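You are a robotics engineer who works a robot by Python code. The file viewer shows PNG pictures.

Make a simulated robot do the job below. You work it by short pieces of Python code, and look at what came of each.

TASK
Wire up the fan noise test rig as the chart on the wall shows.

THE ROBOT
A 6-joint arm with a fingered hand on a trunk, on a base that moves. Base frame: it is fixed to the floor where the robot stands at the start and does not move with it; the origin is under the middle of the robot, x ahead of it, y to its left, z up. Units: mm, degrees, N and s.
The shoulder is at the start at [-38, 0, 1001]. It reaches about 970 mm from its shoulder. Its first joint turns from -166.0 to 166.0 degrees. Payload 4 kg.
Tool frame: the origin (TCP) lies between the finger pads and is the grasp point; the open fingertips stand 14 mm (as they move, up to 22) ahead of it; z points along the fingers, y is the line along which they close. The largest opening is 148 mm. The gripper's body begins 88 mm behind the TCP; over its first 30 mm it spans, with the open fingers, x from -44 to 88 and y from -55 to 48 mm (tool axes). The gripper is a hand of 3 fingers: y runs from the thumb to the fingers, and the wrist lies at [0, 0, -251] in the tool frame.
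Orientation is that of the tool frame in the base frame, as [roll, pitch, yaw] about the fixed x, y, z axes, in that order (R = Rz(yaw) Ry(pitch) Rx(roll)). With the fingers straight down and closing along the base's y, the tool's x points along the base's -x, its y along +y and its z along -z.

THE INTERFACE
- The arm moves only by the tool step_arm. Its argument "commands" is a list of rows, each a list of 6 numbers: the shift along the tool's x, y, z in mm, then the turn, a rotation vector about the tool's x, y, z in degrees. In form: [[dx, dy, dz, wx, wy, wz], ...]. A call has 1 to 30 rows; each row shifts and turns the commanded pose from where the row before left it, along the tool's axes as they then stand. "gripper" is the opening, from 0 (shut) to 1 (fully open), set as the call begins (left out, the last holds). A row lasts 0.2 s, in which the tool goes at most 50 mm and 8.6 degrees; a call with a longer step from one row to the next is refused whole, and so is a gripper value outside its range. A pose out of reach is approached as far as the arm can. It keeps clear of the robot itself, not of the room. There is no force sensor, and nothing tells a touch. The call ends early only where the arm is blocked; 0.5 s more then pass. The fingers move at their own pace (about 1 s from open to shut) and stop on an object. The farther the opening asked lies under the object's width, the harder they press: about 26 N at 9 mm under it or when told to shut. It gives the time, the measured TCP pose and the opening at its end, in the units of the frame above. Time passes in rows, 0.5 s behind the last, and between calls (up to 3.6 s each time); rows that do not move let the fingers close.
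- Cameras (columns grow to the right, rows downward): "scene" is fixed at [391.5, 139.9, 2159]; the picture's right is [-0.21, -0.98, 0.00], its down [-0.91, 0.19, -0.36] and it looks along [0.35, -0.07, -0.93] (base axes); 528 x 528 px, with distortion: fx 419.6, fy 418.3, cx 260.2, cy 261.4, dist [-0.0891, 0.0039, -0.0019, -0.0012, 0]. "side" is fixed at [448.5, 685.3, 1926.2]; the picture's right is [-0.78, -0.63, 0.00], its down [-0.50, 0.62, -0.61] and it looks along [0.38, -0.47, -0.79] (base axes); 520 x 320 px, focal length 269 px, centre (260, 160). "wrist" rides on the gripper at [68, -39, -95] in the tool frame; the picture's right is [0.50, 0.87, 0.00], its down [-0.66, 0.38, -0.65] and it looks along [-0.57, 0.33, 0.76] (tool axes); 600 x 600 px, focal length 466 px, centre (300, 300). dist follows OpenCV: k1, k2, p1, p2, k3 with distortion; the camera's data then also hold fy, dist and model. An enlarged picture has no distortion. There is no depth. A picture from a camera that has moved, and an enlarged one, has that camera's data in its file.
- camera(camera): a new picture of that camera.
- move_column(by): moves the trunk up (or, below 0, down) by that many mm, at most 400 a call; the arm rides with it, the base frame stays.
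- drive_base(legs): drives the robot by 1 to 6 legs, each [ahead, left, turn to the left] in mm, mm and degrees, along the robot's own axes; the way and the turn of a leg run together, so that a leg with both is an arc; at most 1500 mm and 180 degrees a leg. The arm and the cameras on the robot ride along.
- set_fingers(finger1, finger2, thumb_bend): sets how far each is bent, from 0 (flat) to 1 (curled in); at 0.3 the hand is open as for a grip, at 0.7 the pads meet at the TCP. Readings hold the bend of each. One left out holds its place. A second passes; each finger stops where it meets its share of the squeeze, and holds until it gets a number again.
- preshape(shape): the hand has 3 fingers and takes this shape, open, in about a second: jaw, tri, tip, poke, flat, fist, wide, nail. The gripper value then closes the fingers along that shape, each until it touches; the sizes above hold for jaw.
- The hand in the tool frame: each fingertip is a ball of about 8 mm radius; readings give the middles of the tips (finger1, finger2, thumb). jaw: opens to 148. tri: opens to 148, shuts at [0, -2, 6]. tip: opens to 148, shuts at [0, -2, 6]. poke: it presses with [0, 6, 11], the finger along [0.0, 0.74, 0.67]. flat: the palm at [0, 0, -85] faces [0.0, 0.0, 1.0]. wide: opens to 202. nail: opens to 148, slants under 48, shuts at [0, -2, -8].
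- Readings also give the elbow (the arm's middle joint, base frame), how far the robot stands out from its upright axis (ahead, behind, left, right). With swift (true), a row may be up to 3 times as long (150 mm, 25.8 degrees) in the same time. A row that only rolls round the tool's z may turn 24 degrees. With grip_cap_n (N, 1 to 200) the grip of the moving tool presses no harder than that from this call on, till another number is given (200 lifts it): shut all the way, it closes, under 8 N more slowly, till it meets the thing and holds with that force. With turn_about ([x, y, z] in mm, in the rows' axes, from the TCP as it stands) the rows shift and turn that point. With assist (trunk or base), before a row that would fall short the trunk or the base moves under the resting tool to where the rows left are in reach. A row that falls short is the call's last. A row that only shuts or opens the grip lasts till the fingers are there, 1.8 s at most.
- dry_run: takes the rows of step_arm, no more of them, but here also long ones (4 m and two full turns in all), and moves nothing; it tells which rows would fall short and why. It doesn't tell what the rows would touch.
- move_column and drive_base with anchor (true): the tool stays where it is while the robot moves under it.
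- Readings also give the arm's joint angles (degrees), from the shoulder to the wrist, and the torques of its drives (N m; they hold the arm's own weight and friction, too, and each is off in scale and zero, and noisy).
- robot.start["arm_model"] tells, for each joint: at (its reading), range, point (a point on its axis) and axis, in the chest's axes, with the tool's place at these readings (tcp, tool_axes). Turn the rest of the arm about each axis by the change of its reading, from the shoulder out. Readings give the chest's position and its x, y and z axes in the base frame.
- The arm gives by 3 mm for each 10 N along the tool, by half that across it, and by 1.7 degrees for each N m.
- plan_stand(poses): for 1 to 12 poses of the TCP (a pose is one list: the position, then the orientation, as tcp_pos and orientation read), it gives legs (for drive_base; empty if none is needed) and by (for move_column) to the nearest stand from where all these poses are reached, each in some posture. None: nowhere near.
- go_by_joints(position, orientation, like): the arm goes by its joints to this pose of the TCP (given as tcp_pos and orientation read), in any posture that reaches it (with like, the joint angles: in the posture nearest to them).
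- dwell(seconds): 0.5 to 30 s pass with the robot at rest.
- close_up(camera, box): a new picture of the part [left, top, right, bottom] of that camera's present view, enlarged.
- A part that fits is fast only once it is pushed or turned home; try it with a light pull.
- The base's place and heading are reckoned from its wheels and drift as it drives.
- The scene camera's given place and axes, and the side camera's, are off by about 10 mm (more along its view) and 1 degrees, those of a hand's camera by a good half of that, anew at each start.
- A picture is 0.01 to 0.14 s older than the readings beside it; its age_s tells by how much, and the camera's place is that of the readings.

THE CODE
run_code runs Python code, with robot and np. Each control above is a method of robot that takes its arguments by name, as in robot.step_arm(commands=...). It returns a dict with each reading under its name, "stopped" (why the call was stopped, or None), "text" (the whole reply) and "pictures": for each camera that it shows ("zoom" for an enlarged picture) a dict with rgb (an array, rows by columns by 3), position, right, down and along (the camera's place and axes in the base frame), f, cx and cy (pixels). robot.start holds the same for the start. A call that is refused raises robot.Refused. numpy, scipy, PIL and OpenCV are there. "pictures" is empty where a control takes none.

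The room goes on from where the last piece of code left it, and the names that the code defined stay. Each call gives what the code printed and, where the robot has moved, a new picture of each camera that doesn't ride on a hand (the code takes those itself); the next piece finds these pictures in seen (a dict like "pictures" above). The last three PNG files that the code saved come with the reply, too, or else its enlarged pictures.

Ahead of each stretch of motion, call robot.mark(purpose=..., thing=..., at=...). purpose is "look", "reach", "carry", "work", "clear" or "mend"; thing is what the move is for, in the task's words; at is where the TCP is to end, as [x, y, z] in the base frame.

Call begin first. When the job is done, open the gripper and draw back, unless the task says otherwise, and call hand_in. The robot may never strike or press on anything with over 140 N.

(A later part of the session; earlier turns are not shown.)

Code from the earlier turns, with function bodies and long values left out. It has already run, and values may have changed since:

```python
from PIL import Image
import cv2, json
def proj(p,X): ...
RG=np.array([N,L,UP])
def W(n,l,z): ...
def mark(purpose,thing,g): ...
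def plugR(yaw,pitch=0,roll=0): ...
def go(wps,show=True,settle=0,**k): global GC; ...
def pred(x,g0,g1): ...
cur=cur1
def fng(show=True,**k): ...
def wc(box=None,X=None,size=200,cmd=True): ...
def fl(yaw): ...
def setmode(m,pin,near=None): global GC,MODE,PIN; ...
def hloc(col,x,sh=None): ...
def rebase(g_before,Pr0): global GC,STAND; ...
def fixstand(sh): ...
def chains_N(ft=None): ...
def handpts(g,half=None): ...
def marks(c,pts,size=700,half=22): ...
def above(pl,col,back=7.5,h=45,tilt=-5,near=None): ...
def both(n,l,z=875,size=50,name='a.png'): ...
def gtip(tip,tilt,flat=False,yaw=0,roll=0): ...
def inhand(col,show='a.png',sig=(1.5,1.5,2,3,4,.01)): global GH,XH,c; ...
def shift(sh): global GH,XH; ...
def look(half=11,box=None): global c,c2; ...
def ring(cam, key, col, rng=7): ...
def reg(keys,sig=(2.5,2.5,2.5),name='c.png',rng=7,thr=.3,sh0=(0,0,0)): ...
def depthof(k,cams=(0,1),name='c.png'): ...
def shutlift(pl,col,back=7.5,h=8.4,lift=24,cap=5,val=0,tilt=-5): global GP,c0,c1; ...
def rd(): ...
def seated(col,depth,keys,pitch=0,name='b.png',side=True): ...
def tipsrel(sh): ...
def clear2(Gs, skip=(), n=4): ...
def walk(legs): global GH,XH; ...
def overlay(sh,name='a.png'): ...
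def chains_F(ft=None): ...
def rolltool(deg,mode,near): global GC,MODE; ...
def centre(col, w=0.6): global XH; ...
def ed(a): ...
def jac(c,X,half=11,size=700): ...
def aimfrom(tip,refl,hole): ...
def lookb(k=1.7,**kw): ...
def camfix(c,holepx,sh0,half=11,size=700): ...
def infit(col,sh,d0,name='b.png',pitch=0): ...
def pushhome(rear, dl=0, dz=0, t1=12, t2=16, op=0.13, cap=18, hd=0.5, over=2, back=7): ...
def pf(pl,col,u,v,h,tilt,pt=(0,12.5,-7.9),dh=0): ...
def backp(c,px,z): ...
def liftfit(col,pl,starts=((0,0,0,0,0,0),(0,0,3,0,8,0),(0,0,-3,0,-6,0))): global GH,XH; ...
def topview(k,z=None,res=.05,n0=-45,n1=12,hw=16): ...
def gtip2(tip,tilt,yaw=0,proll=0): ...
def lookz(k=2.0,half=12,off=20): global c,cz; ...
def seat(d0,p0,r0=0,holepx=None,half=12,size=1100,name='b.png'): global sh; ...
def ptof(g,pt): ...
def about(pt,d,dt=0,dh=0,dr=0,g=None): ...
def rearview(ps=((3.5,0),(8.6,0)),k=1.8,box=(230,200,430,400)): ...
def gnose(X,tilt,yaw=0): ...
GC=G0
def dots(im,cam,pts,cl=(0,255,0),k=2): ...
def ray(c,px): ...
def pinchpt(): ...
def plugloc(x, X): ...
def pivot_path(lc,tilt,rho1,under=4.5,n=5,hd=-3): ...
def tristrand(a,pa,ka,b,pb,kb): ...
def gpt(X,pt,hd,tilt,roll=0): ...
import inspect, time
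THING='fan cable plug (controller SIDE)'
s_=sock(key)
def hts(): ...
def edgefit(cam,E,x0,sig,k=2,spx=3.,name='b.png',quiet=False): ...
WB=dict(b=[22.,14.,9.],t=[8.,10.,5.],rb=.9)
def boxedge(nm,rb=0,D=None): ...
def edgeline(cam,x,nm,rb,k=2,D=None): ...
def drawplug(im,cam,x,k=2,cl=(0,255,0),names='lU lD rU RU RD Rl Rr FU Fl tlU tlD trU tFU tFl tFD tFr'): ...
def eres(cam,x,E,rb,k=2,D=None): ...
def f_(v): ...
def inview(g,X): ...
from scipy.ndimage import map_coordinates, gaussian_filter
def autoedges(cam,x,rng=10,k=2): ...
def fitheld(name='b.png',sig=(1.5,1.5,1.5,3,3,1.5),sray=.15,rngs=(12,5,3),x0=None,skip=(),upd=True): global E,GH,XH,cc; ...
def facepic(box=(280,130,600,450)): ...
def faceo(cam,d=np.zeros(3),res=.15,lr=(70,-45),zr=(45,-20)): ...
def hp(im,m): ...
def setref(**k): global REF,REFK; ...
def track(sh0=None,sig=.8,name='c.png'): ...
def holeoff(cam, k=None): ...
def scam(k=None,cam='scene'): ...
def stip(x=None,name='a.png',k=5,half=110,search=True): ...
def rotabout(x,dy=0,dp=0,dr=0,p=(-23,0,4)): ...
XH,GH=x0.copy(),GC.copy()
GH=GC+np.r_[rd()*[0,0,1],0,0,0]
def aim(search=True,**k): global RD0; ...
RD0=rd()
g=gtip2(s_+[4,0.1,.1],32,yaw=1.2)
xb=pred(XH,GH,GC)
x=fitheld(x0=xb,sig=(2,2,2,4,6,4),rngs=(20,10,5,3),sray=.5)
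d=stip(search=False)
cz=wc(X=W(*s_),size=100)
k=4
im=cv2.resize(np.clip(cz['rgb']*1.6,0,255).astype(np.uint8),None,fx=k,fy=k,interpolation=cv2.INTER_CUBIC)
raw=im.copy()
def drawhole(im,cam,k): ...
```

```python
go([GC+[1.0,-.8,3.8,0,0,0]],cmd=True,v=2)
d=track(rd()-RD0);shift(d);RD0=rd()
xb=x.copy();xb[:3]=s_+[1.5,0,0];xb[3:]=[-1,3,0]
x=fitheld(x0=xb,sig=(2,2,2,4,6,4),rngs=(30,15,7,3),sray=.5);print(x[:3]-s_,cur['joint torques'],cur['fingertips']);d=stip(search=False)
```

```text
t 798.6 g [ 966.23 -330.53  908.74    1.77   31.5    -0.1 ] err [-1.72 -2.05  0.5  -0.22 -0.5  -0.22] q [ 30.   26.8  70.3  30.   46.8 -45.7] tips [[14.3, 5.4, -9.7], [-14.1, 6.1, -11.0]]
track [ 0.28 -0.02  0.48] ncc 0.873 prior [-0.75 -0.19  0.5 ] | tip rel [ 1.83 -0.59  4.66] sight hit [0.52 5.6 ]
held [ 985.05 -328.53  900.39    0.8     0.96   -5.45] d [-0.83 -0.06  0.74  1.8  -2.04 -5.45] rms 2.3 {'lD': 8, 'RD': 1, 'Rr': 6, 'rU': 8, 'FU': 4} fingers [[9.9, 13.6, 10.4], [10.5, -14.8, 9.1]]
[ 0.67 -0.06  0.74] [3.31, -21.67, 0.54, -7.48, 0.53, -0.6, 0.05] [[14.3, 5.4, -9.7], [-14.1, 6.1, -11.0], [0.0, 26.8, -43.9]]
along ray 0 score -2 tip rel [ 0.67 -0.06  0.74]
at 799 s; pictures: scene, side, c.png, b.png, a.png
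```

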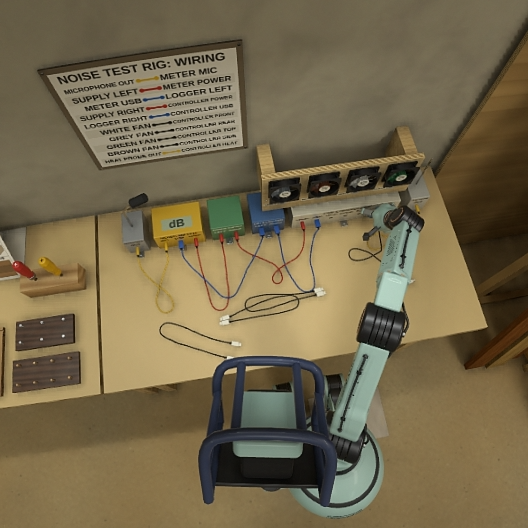

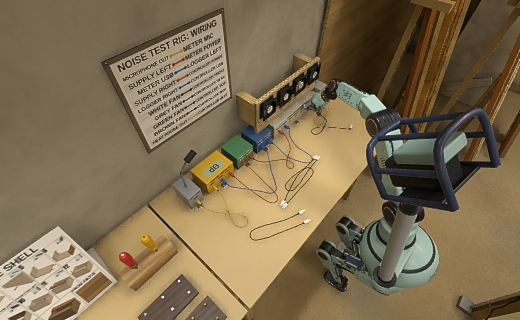

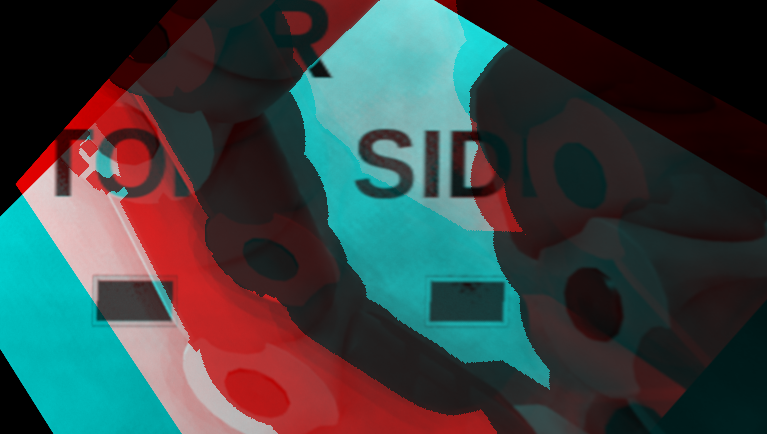

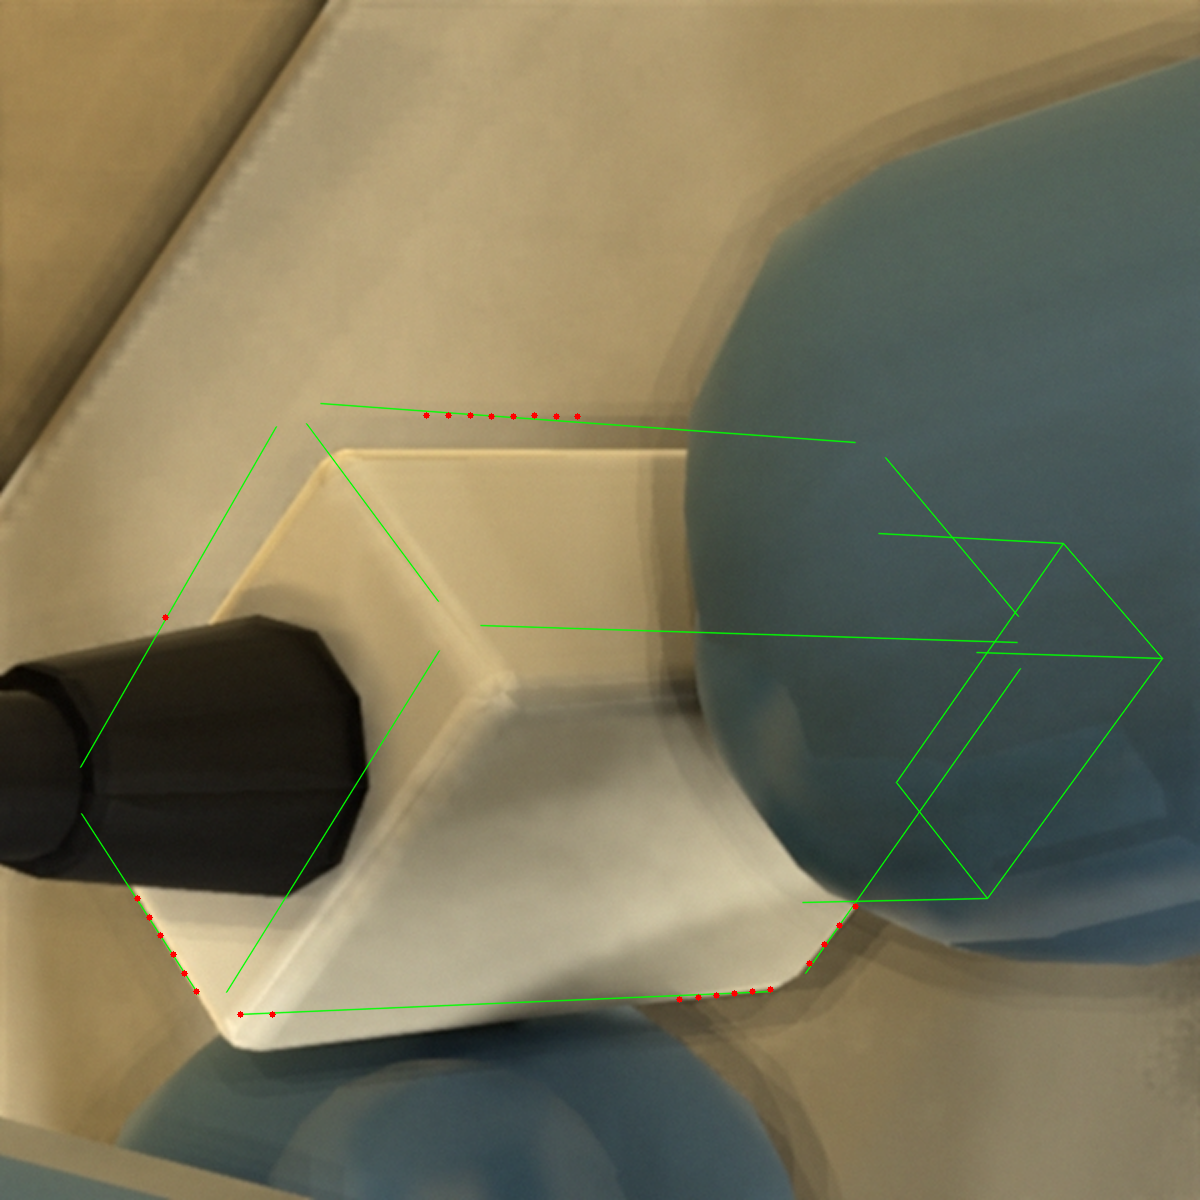

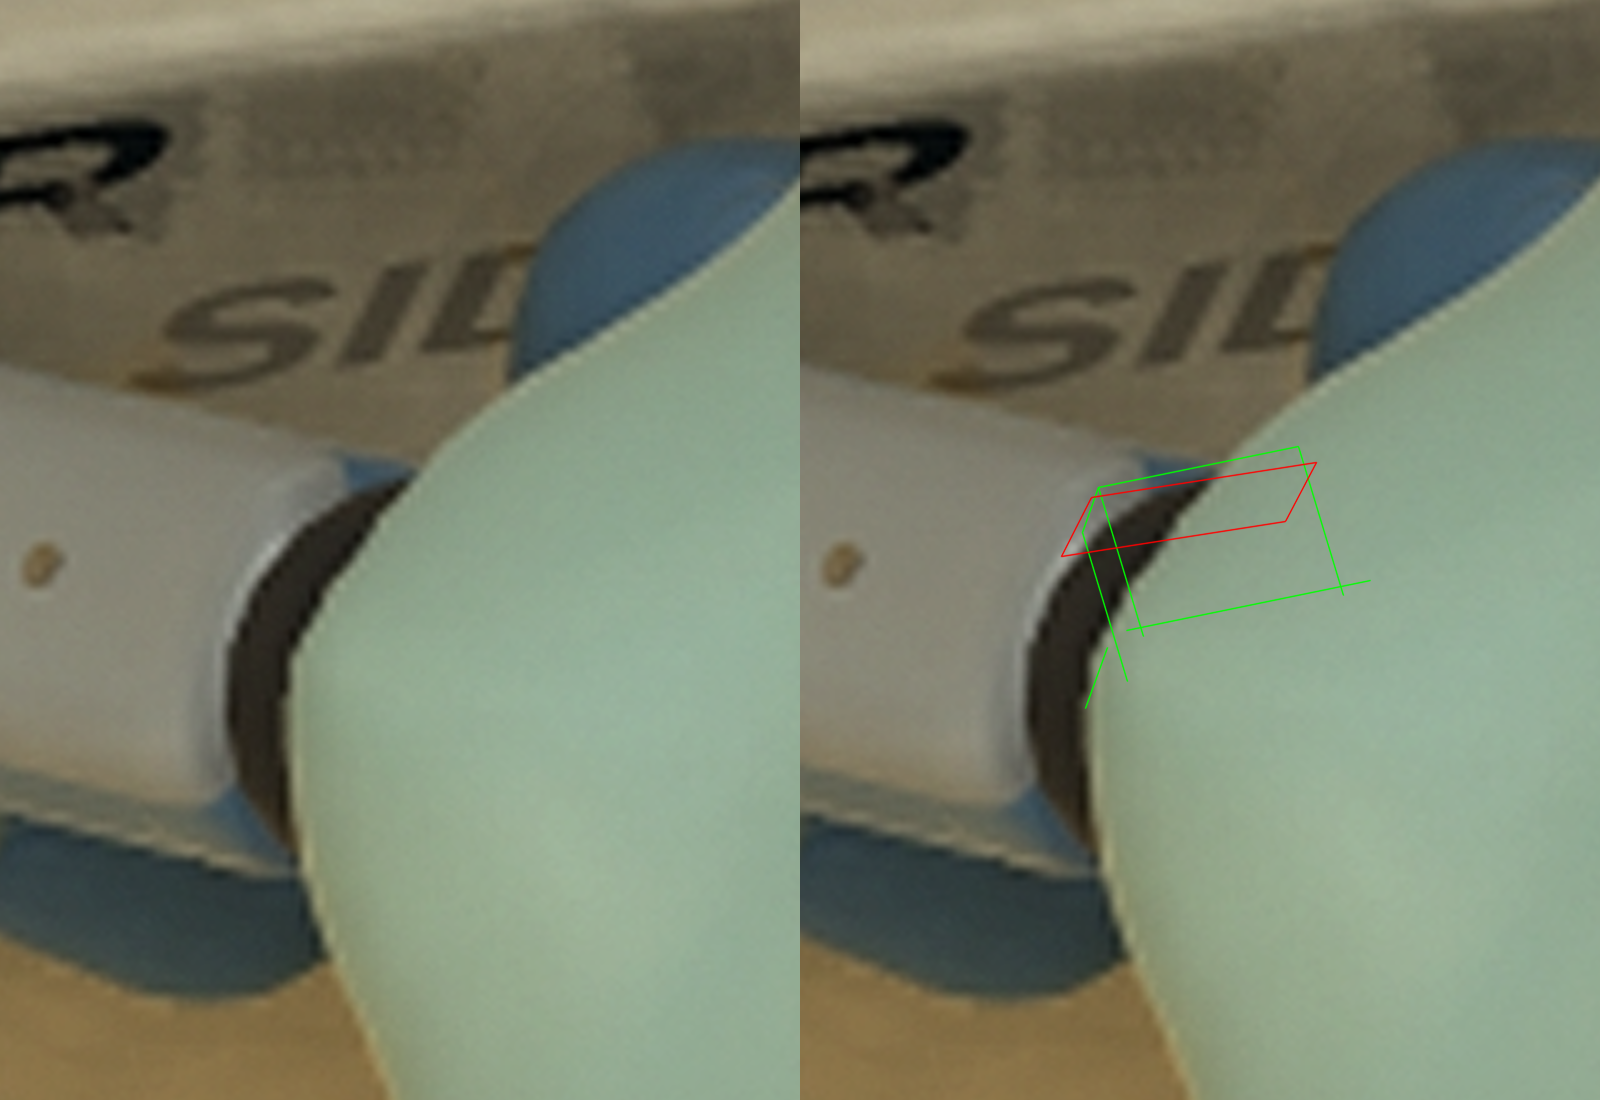

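```python
def escore(cam,x,G):
    s=0;ctr=proj(cam,W(*x[:3])+plugR(*x[3:])@[-19,0,0])
    for nm,ts in (('lD',np.linspace(.02,.5,10)),('RD',np.linspace(.03,.4,5)),('Rr',np.linspace(.3,.97,7)),('rU',np.r_[.0,.04,.08,.12,np.linspace(.75,.99,6)]),('FU',np.linspace(.02,.3,5))):
        a,b=edgeline(cam,x,nm,WB['rb'],1);d=(b-a)/np.linalg.norm(b-a);nv=np.array([-d[1],d[0]]);p=a+ts[:,None]*(b-a);ij=np.clip(p.round().astype(int),0,599)
        g=np.linalg.norm(G[0][ij[:,1],ij[:,0]]*nv[0]+G[1][ij[:,1],ij[:,0]]*nv[1],axis=1);s+=np.sqrt(g).sum()
    return s
def coarse(cam,xp,sig,u,sray):
    rs=np.random.RandomState(0);cen=lambda x:x[:3]+RG@plugR(*x[3:])@[-19,0,0];c0=cen(xp);mu=np.zeros(6);Pp=np.eye(3)-np.outer(u,u)
    C_=np.diag(np.array(sig,float)**2)
    mk=lambda v:(lambda a:np.r_[c0+Pp@v[:3]-RG@plugR(*a)@[-19,0,0],a])(xp[3:]+v[3:])
    for bl,n_ in ((12,500),(9,300),(6,300),(4,200),(3,200),(2,200)):
        im=gaussian_filter(cam['rgb'].astype(float),(bl,bl,0));gy,gx=np.gradient(im,axis=(0,1));G=(gx*bl,gy*bl)
        V=rs.multivariate_normal(mu,C_,n_);S_=np.array([escore(cam,mk(v),G)-1.0*((v/sig)**2).sum() for v in V]);el=V[np.argsort(-S_)[:n_//10]];mu=el.mean(0);C_=np.cov(el.T)*1.5+np.diag((np.array(sig)*.04)**2)
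    return mk(mu)
_fitheld=fitheld
def fitheld(x0=None,sig=(2,2,2,4,6,4),wide=True,rngs=(8,4,3),**k):
    xp=pred(XH,GH,GC) if x0 is None else np.array(x0,float)
    if wide:
        cam=wc(X=W(*xp[:3])+plugR(*xp[3:])@[-21,0,0],size=120);u=xp[:3]+RG@plugR(*xp[3:])@[-19,0,0]-RG@cam['position'];xc=coarse(cam,xp,np.array(sig)*.7,u/np.linalg.norm(u),0)
    else: xc=xp
    x=_fitheld(x0=xc,sig=sig,rngs=rngs,**k);print('  moved',x-xp,'tip rel',x[:3]-s_);return x
t0=time.time();x=fitheld(x0=xb,sray=.5);print(time.time()-t0)
```

```text
held [ 985.35 -328.66  899.82    0.94   -2.68   -0.95] d [-0.56  0.6   0.46  0.09 -0.19  1.68] rms 0.4 {'lD': 16, 'RD': 5, 'Rr': 7, 'rU': 9, 'FU': 4, 'trU': 1} fingers [[9.1, 14.6, 8.6], [9.5, -13.9, 9.5]]
  moved [-0.53 -0.19  0.16  1.94 -5.68 -0.95] tip rel [ 0.97 -0.19  0.16]
8.392197847366333
at 799 s; pictures: b.png
```

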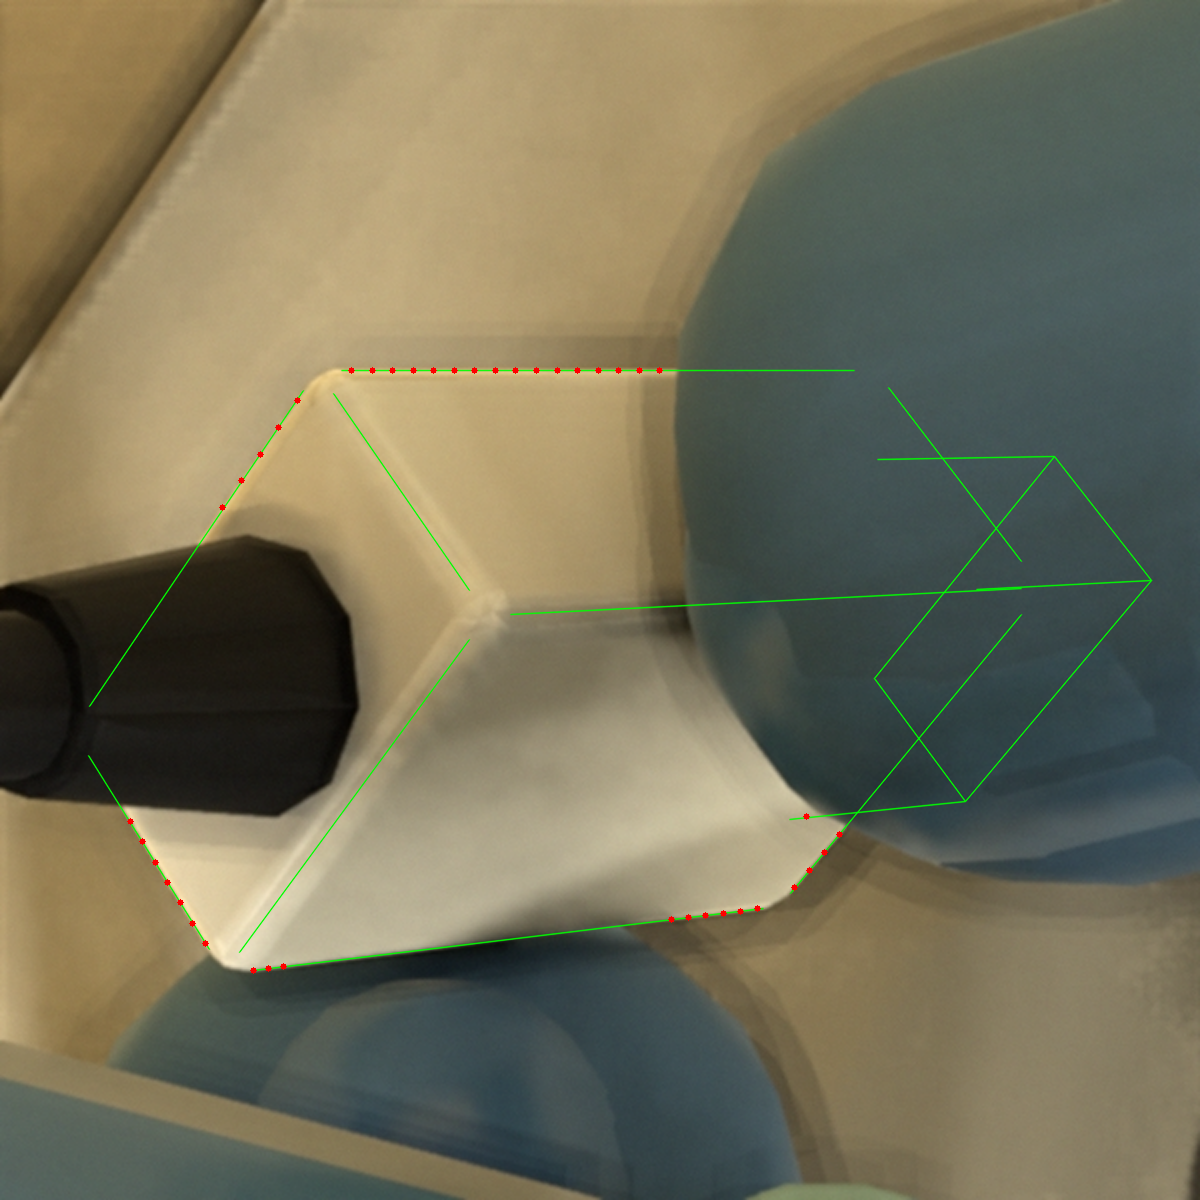

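```python
def step(dv,dt=0,dh=0,v=2,adv=.5,**k):
    global RD0,x
    xo=pred(XH,GH,GC);g=about(pinchpt(),np.array(dv,float),dt,dh);go([g],cmd=True,v=v,**k)
    d=track(rd()-RD0);shift(d);RD0=rd();xb=pred(XH,GH,GC)
    rear=xb[:3]+RG@plugR(*xb[3:])@[-21,0,0];tip=np.r_[xo[0]+adv*(xb[0]-xo[0]),s_[1:]];v_=tip-rear
    xb=np.r_[tip,np.degrees(np.arctan2(v_[1],v_[0])),np.degrees(np.arctan2(v_[2],v_[0])),xb[5]]
    x=fitheld(x0=xb,sig=(2.5,2,2,4,6,4),sray=.5);print(cur['joint torques'],cur['fingertips'],clear2([GC])[:2])
step([2.5,0,-1.0],dt=1.5)
```

```text
t 799.6 g [ 969.49 -330.9   908.79    1.67   32.9    -0.4 ] err [-1.26 -2.4   1.   -0.32 -0.6  -0.52] q [ 30.   26.5  71.4  31.6  45.  -47.2] tips [[14.3, 5.4, -9.7], [-14.1, 6.1, -11.0]]
track [0.01 0.21 0.51] ncc 0.865 prior [ 0.74 -0.37  0.98] | tip rel [3.74 0.02 0.19] sight hit [2.26 2.15]
held [ 985.5  -328.4   899.77    0.56   -1.33   -0.35] d [-0.6   0.42  0.32 -0.49 -0.61  1.85] rms 1.0 {'lD': 19, 'RD': 5, 'Rr': 7, 'rU': 9, 'FU': 5, 'trU': 3} fingers [[11.6, 14.4, 8.5], [12.2, -14.0, 9.7]]
  moved [-1.23  0.07  0.12 -0.38  0.5   0.57] tip rel [1.12 0.07 0.12]
[3.6, -21.18, 0.46, -7.93, 0.42, -0.52, 0.09] [[14.3, 5.4, -9.7], [-14.1, 6.1, -11.0], [0.0, 26.8, -43.9]] [(-0.8, 'device', 'f2dip'), (2.0, 'device', 'f1dip')]
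at 800 s; pictures: scene, side, c.png, b.png
```

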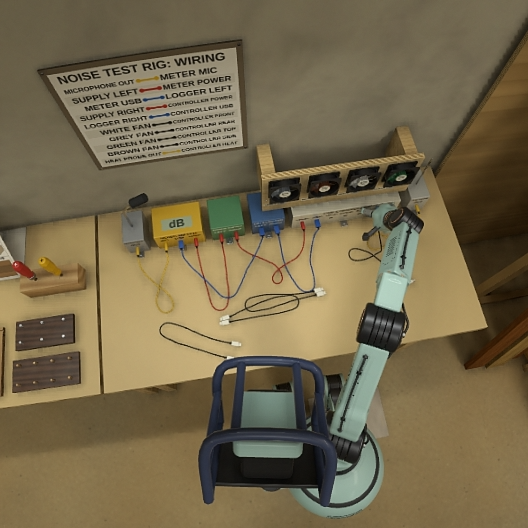

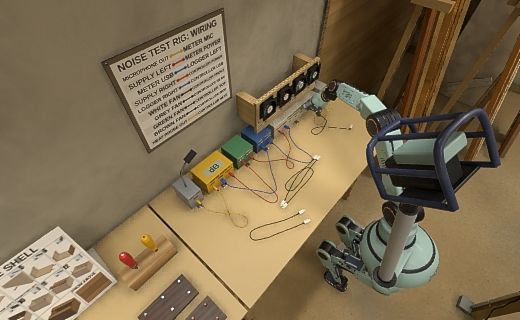

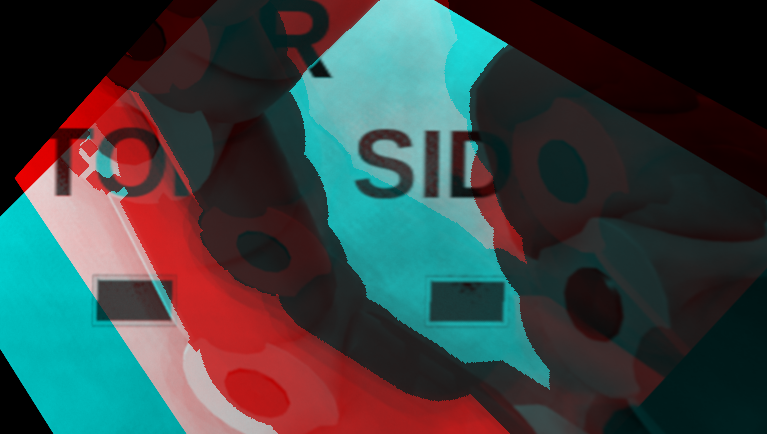

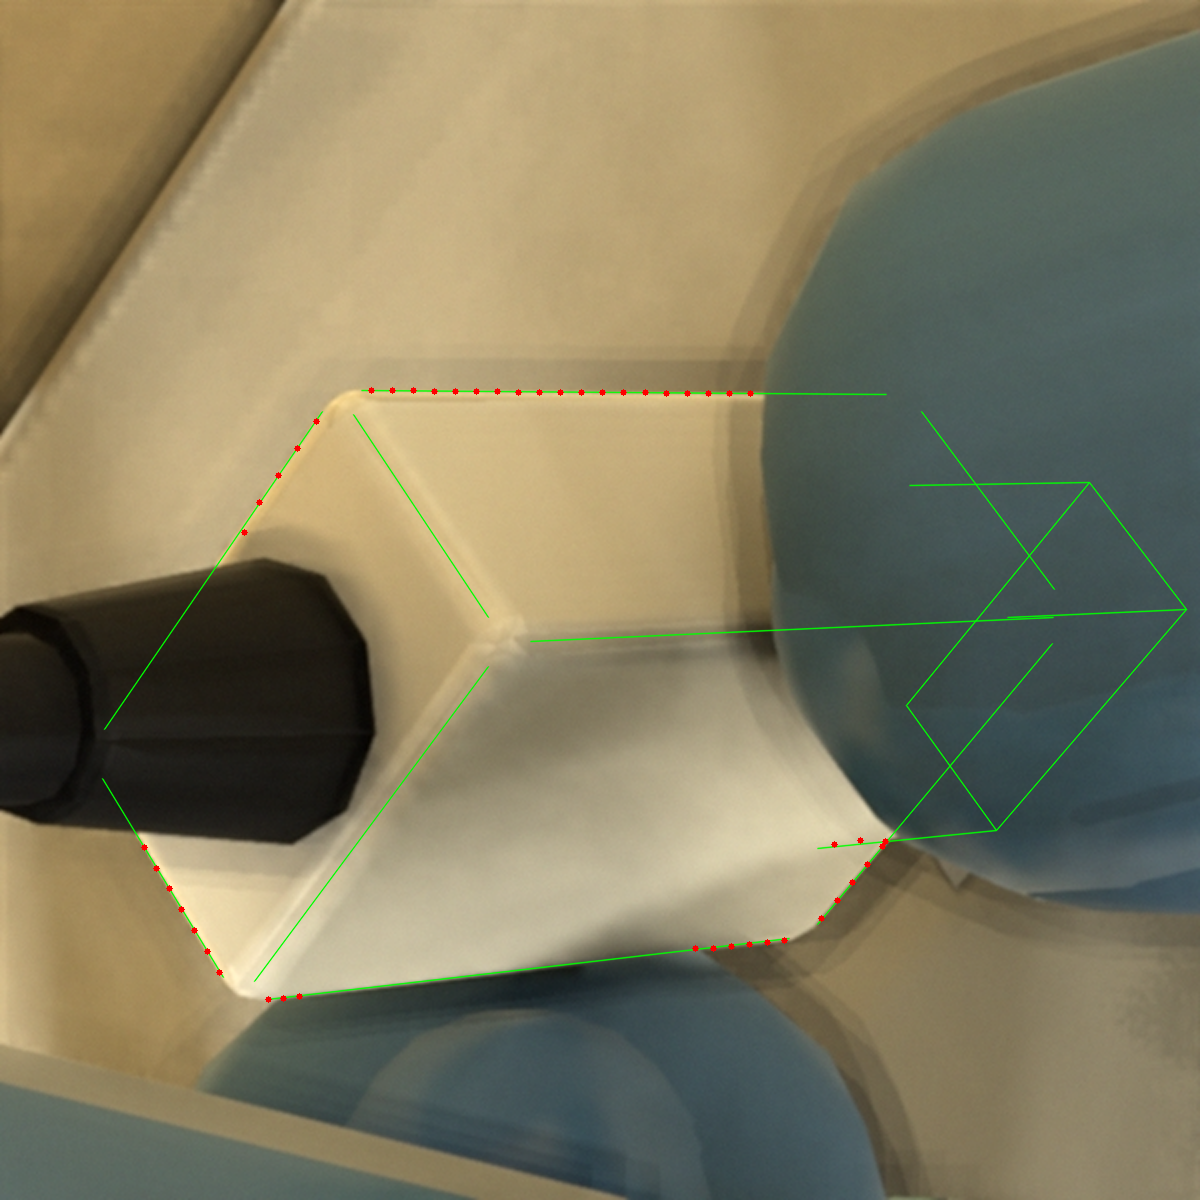

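```python
go([GC+[.3,0,.3,0,0,0]],cmd=True,v=2,grip_cap_n=14,show=False)
fng(a=1,b=1)
d=track(rd()-RD0);shift(d);RD0=rd()
x=fitheld(x0=x-[.8,0,0,0,0,0],sig=(2.5,2,2,4,6,4),sray=.5);print(cur['joint torques'],clear2([GC])[:2])
```

```text
t 800.8 bend [0.71, 0.72, 1.0] [[14.3, 4.9, -7.7], [-13.2, 5.4, -8.1], [0.0, 26.8, -42.6]] w 28.6
track [-0.3  -0.09 -0.39] ncc 0.873 prior [-0.29 -0.2  -0.4 ] | tip rel [ 1.12 -0.02  0.03] sight hit [0.67 0.63]
held [ 984.46 -327.89  900.46   -4.94    5.96    9.12] d [-0.32 -0.12  0.38 -1.2   0.21  4.83] rms 1.9 {'lD': 16, 'RD': 2, 'Rr': 4, 'rU': 5, 'FU': 5, 'trU': 6, 'tFU': 1} fingers [[13.0, 13.4, 5.8], [16.6, -13.5, 10.3]]
  moved [-0.24  0.51  0.68 -5.5   7.29  9.47] tip rel [0.08 0.59 0.8 ]
[3.42, -21.31, 0.53, -7.88, 0.47, -0.55, 0.05] [(-0.1, 'device', 'f2dip'), (2.5, 'device', 'f1dip')]
at 801 s; pictures: scene, side, c.png, b.png
```

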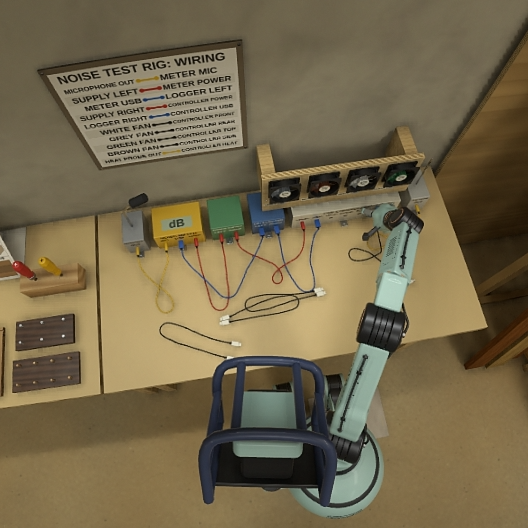

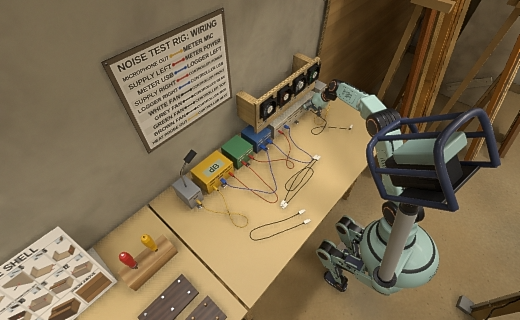

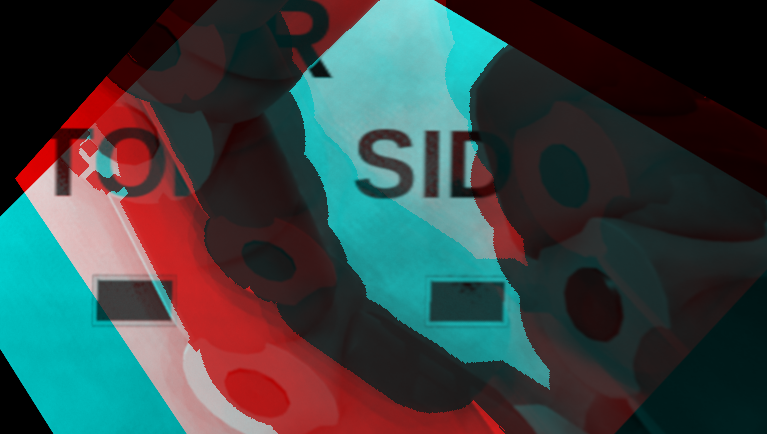

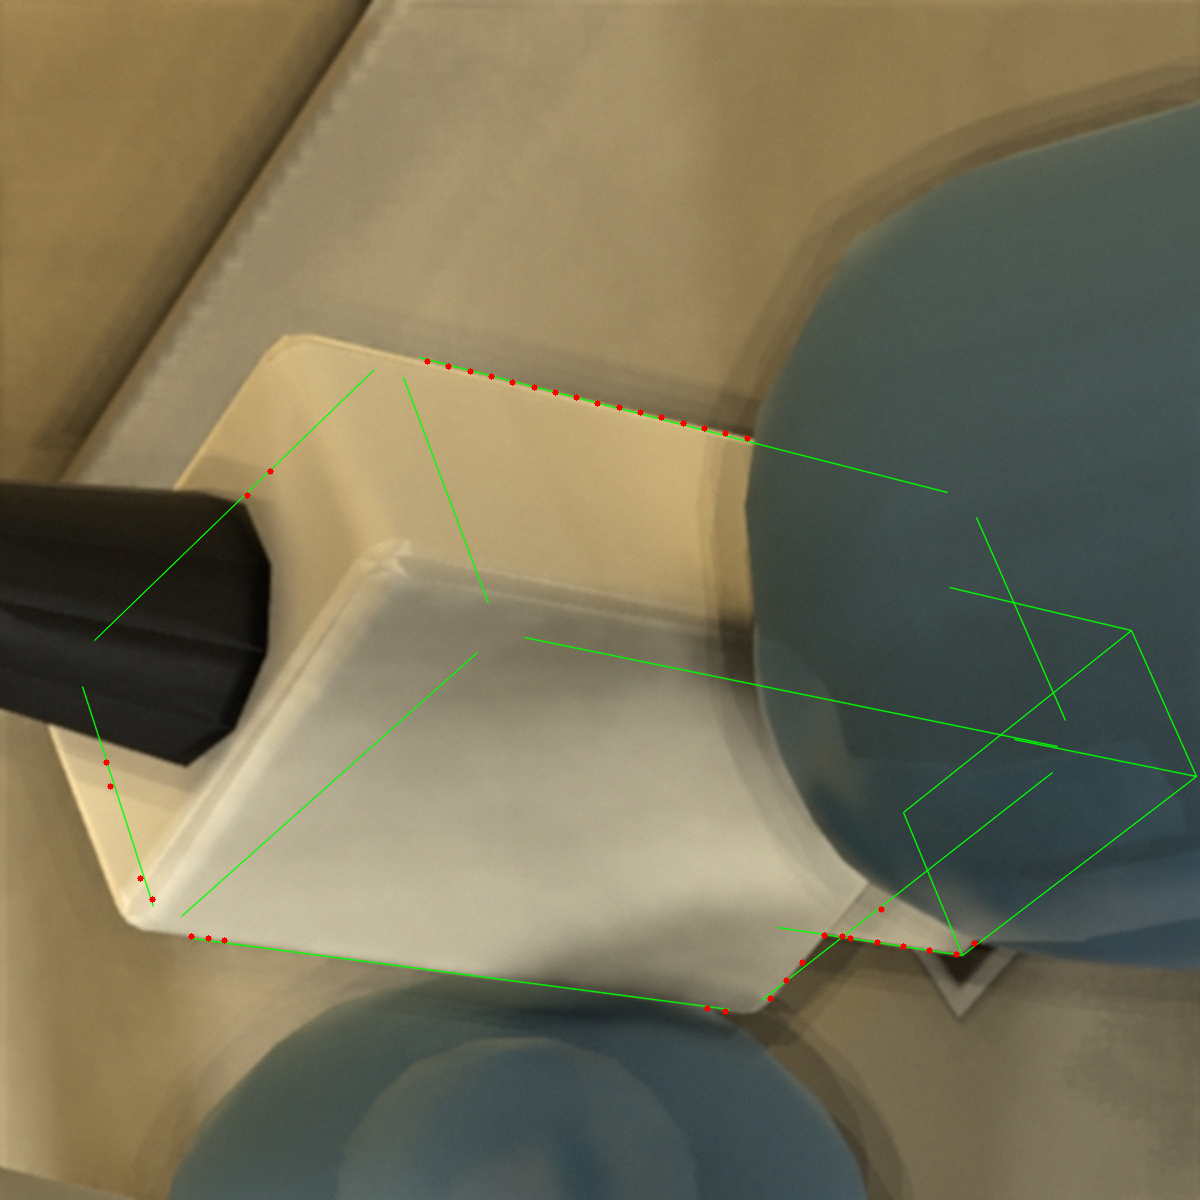

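```python
x=fitheld(x0=np.r_[s_+[.5,0,.2],-1,10,0],sig=(1.5,1.5,1.5,3,4,3),sray=.5)
```

```text
held [ 985.23 -328.17  899.92   -0.46   10.82   -0.22] d [ 0.19 -0.11 -0.16  0.19  0.05 -0.91] rms 0.4 {'lD': 19, 'RD': 5, 'Rr': 9, 'rU': 4, 'FU': 7, 'trU': 5} fingers [[14.1, 13.8, 9.8], [15.5, -13.6, 10.0]]
  moved [ 0.35  0.3   0.07  0.54  0.82 -0.22] tip rel [0.85 0.3  0.27]
at 801 s; pictures: b.png
```

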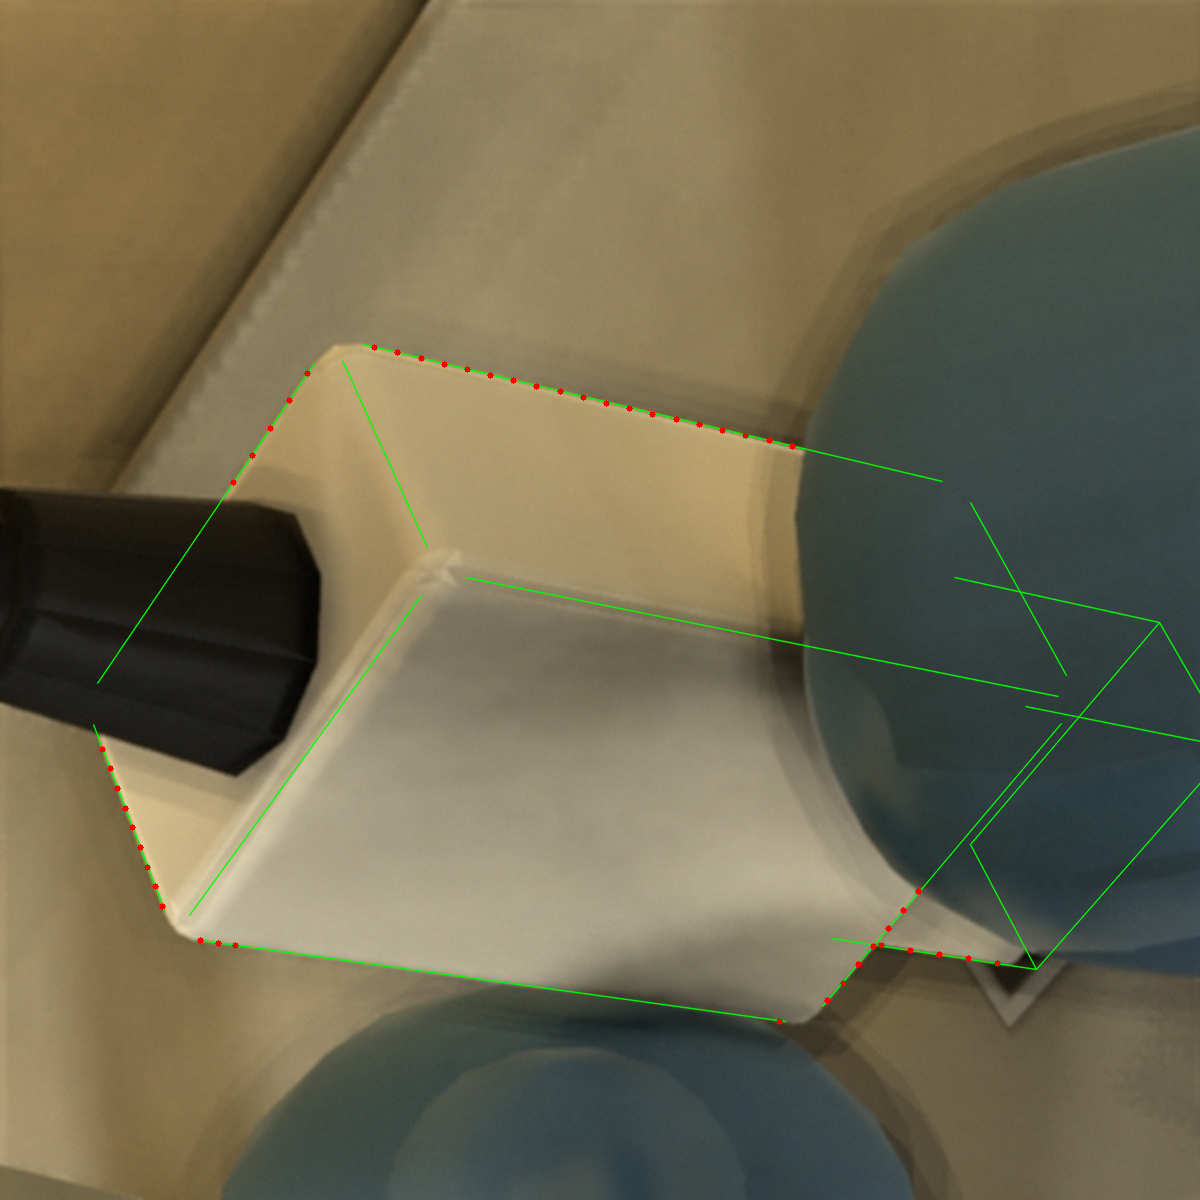

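```python
g=about(pinchpt(),np.array([2.6,0,2.5]),15);print(clear2([g]))
step([2.6,0,2.5],dt=15,v=2,w=4)
```

```text
[(0.2, 'device', 'f2dip'), (2.7, 'device', 'f1dip'), (8.5, 'device', 'thtip'), (14.2, 'c_heat', 'f2dip')]
t 802.5 g [ 972.06 -330.19  909.42    1.47   48.1    -0.4 ] err [-0.87 -1.78 -1.73 -0.52 -0.4  -0.52] q [ 31.9  22.7  85.5  64.5  31.9 -79. ] tips [[8.7, 5.3, -9.0], [-8.4, 4.7, -10.3]]
track [ 0.83  0.02 -0.09] ncc 0.813 prior [ 0.38  0.93 -2.21] | tip rel [5.51 0.35 7.15] sight hit [3.39 8.46]
held [ 987.38 -329.8   898.51  -10.36   11.27   -1.84] d [ 0.11 -0.64 -0.22 -1.03 -0.01 -2.24] rms 1.2 {'lD': 23, 'RD': 7, 'Rr': 2, 'rU': 3, 'FU': 2, 'trU': 3} fingers [[14.5, 6.5, 15.0], [16.9, -10.5, 14.4]]
  moved [-0.17 -1.33 -1.14 -8.32  4.41 -2.33] tip rel [ 3.   -1.33 -1.14]
[3.28, -20.19, 0.34, -7.4, 0.56, -0.26, 0.01] [[8.7, 5.3, -9.0], [-8.4, 4.7, -10.3], [-0.2, 26.9, -43.3]] [(-0.1, 'device', 'f2dip'), (1.4, 'device', 'f1dip')]
at 802 s; pictures: scene, side, c.png, b.png
```

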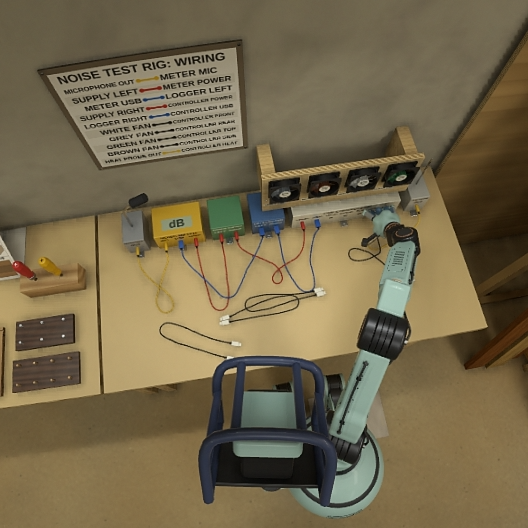

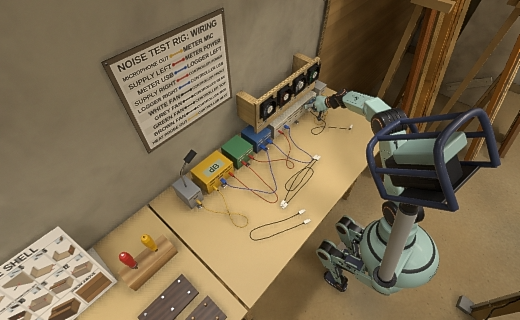

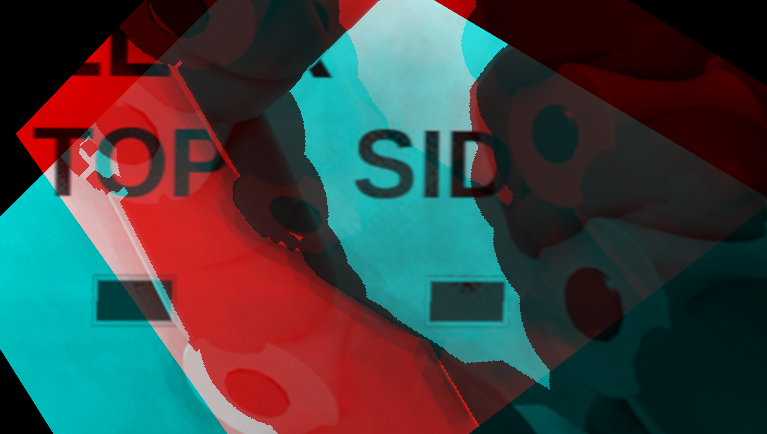

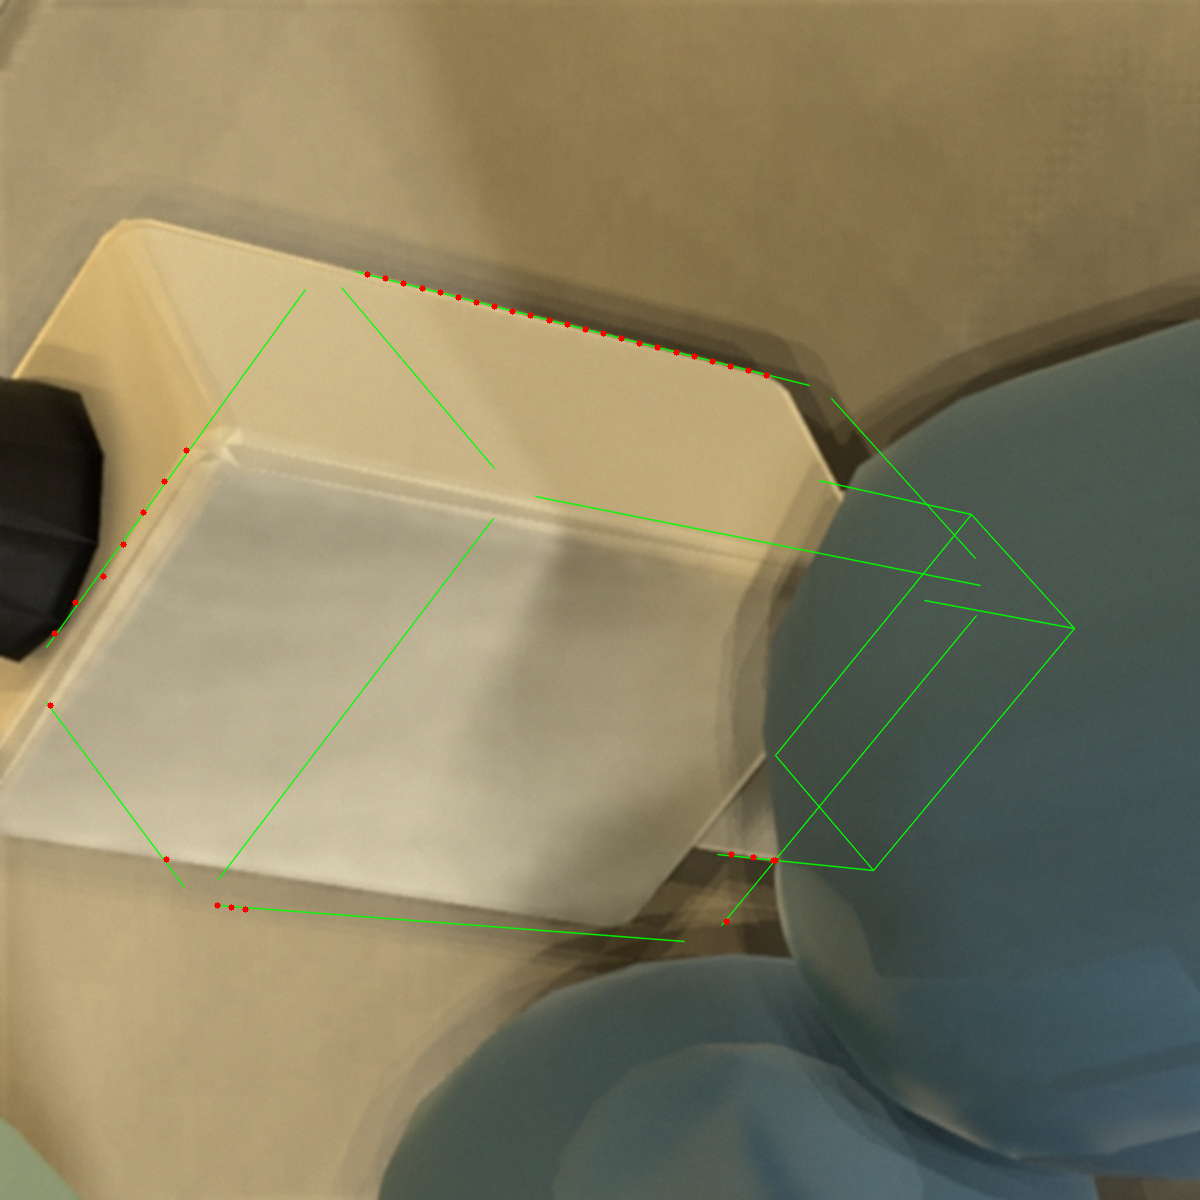

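```python
x=fitheld(x0=np.r_[s_+[.8,0,.2],-1,20,0],sig=(1.5,1.5,1.5,3,6,3),sray=.5)
both(s_[0]-12,s_[1],s_[2],20,name='c.png');print(tipsrel(np.zeros(3)))
```

```text
held [ 984.39 -328.15  899.74   -1.67   24.75    1.63] d [ 0.07  0.01 -0.02  0.23  0.13 -0.48] rms 0.3 {'lD': 25, 'RD': 5, 'Rr': 9, 'rU': 9, 'FU': 9, 'trU': 3} fingers [[21.8, 8.4, 14.8], [21.7, -8.7, 15.7]]
  moved [-0.8   0.33 -0.11 -0.67  4.75  1.63] tip rel [0.   0.33 0.09]
[[-13.12   8.71  10.44]
 [-13.9   -8.42  10.82]
 [-24.18  -0.66  49.33]]
at 802 s; pictures: b.png, c.png
```

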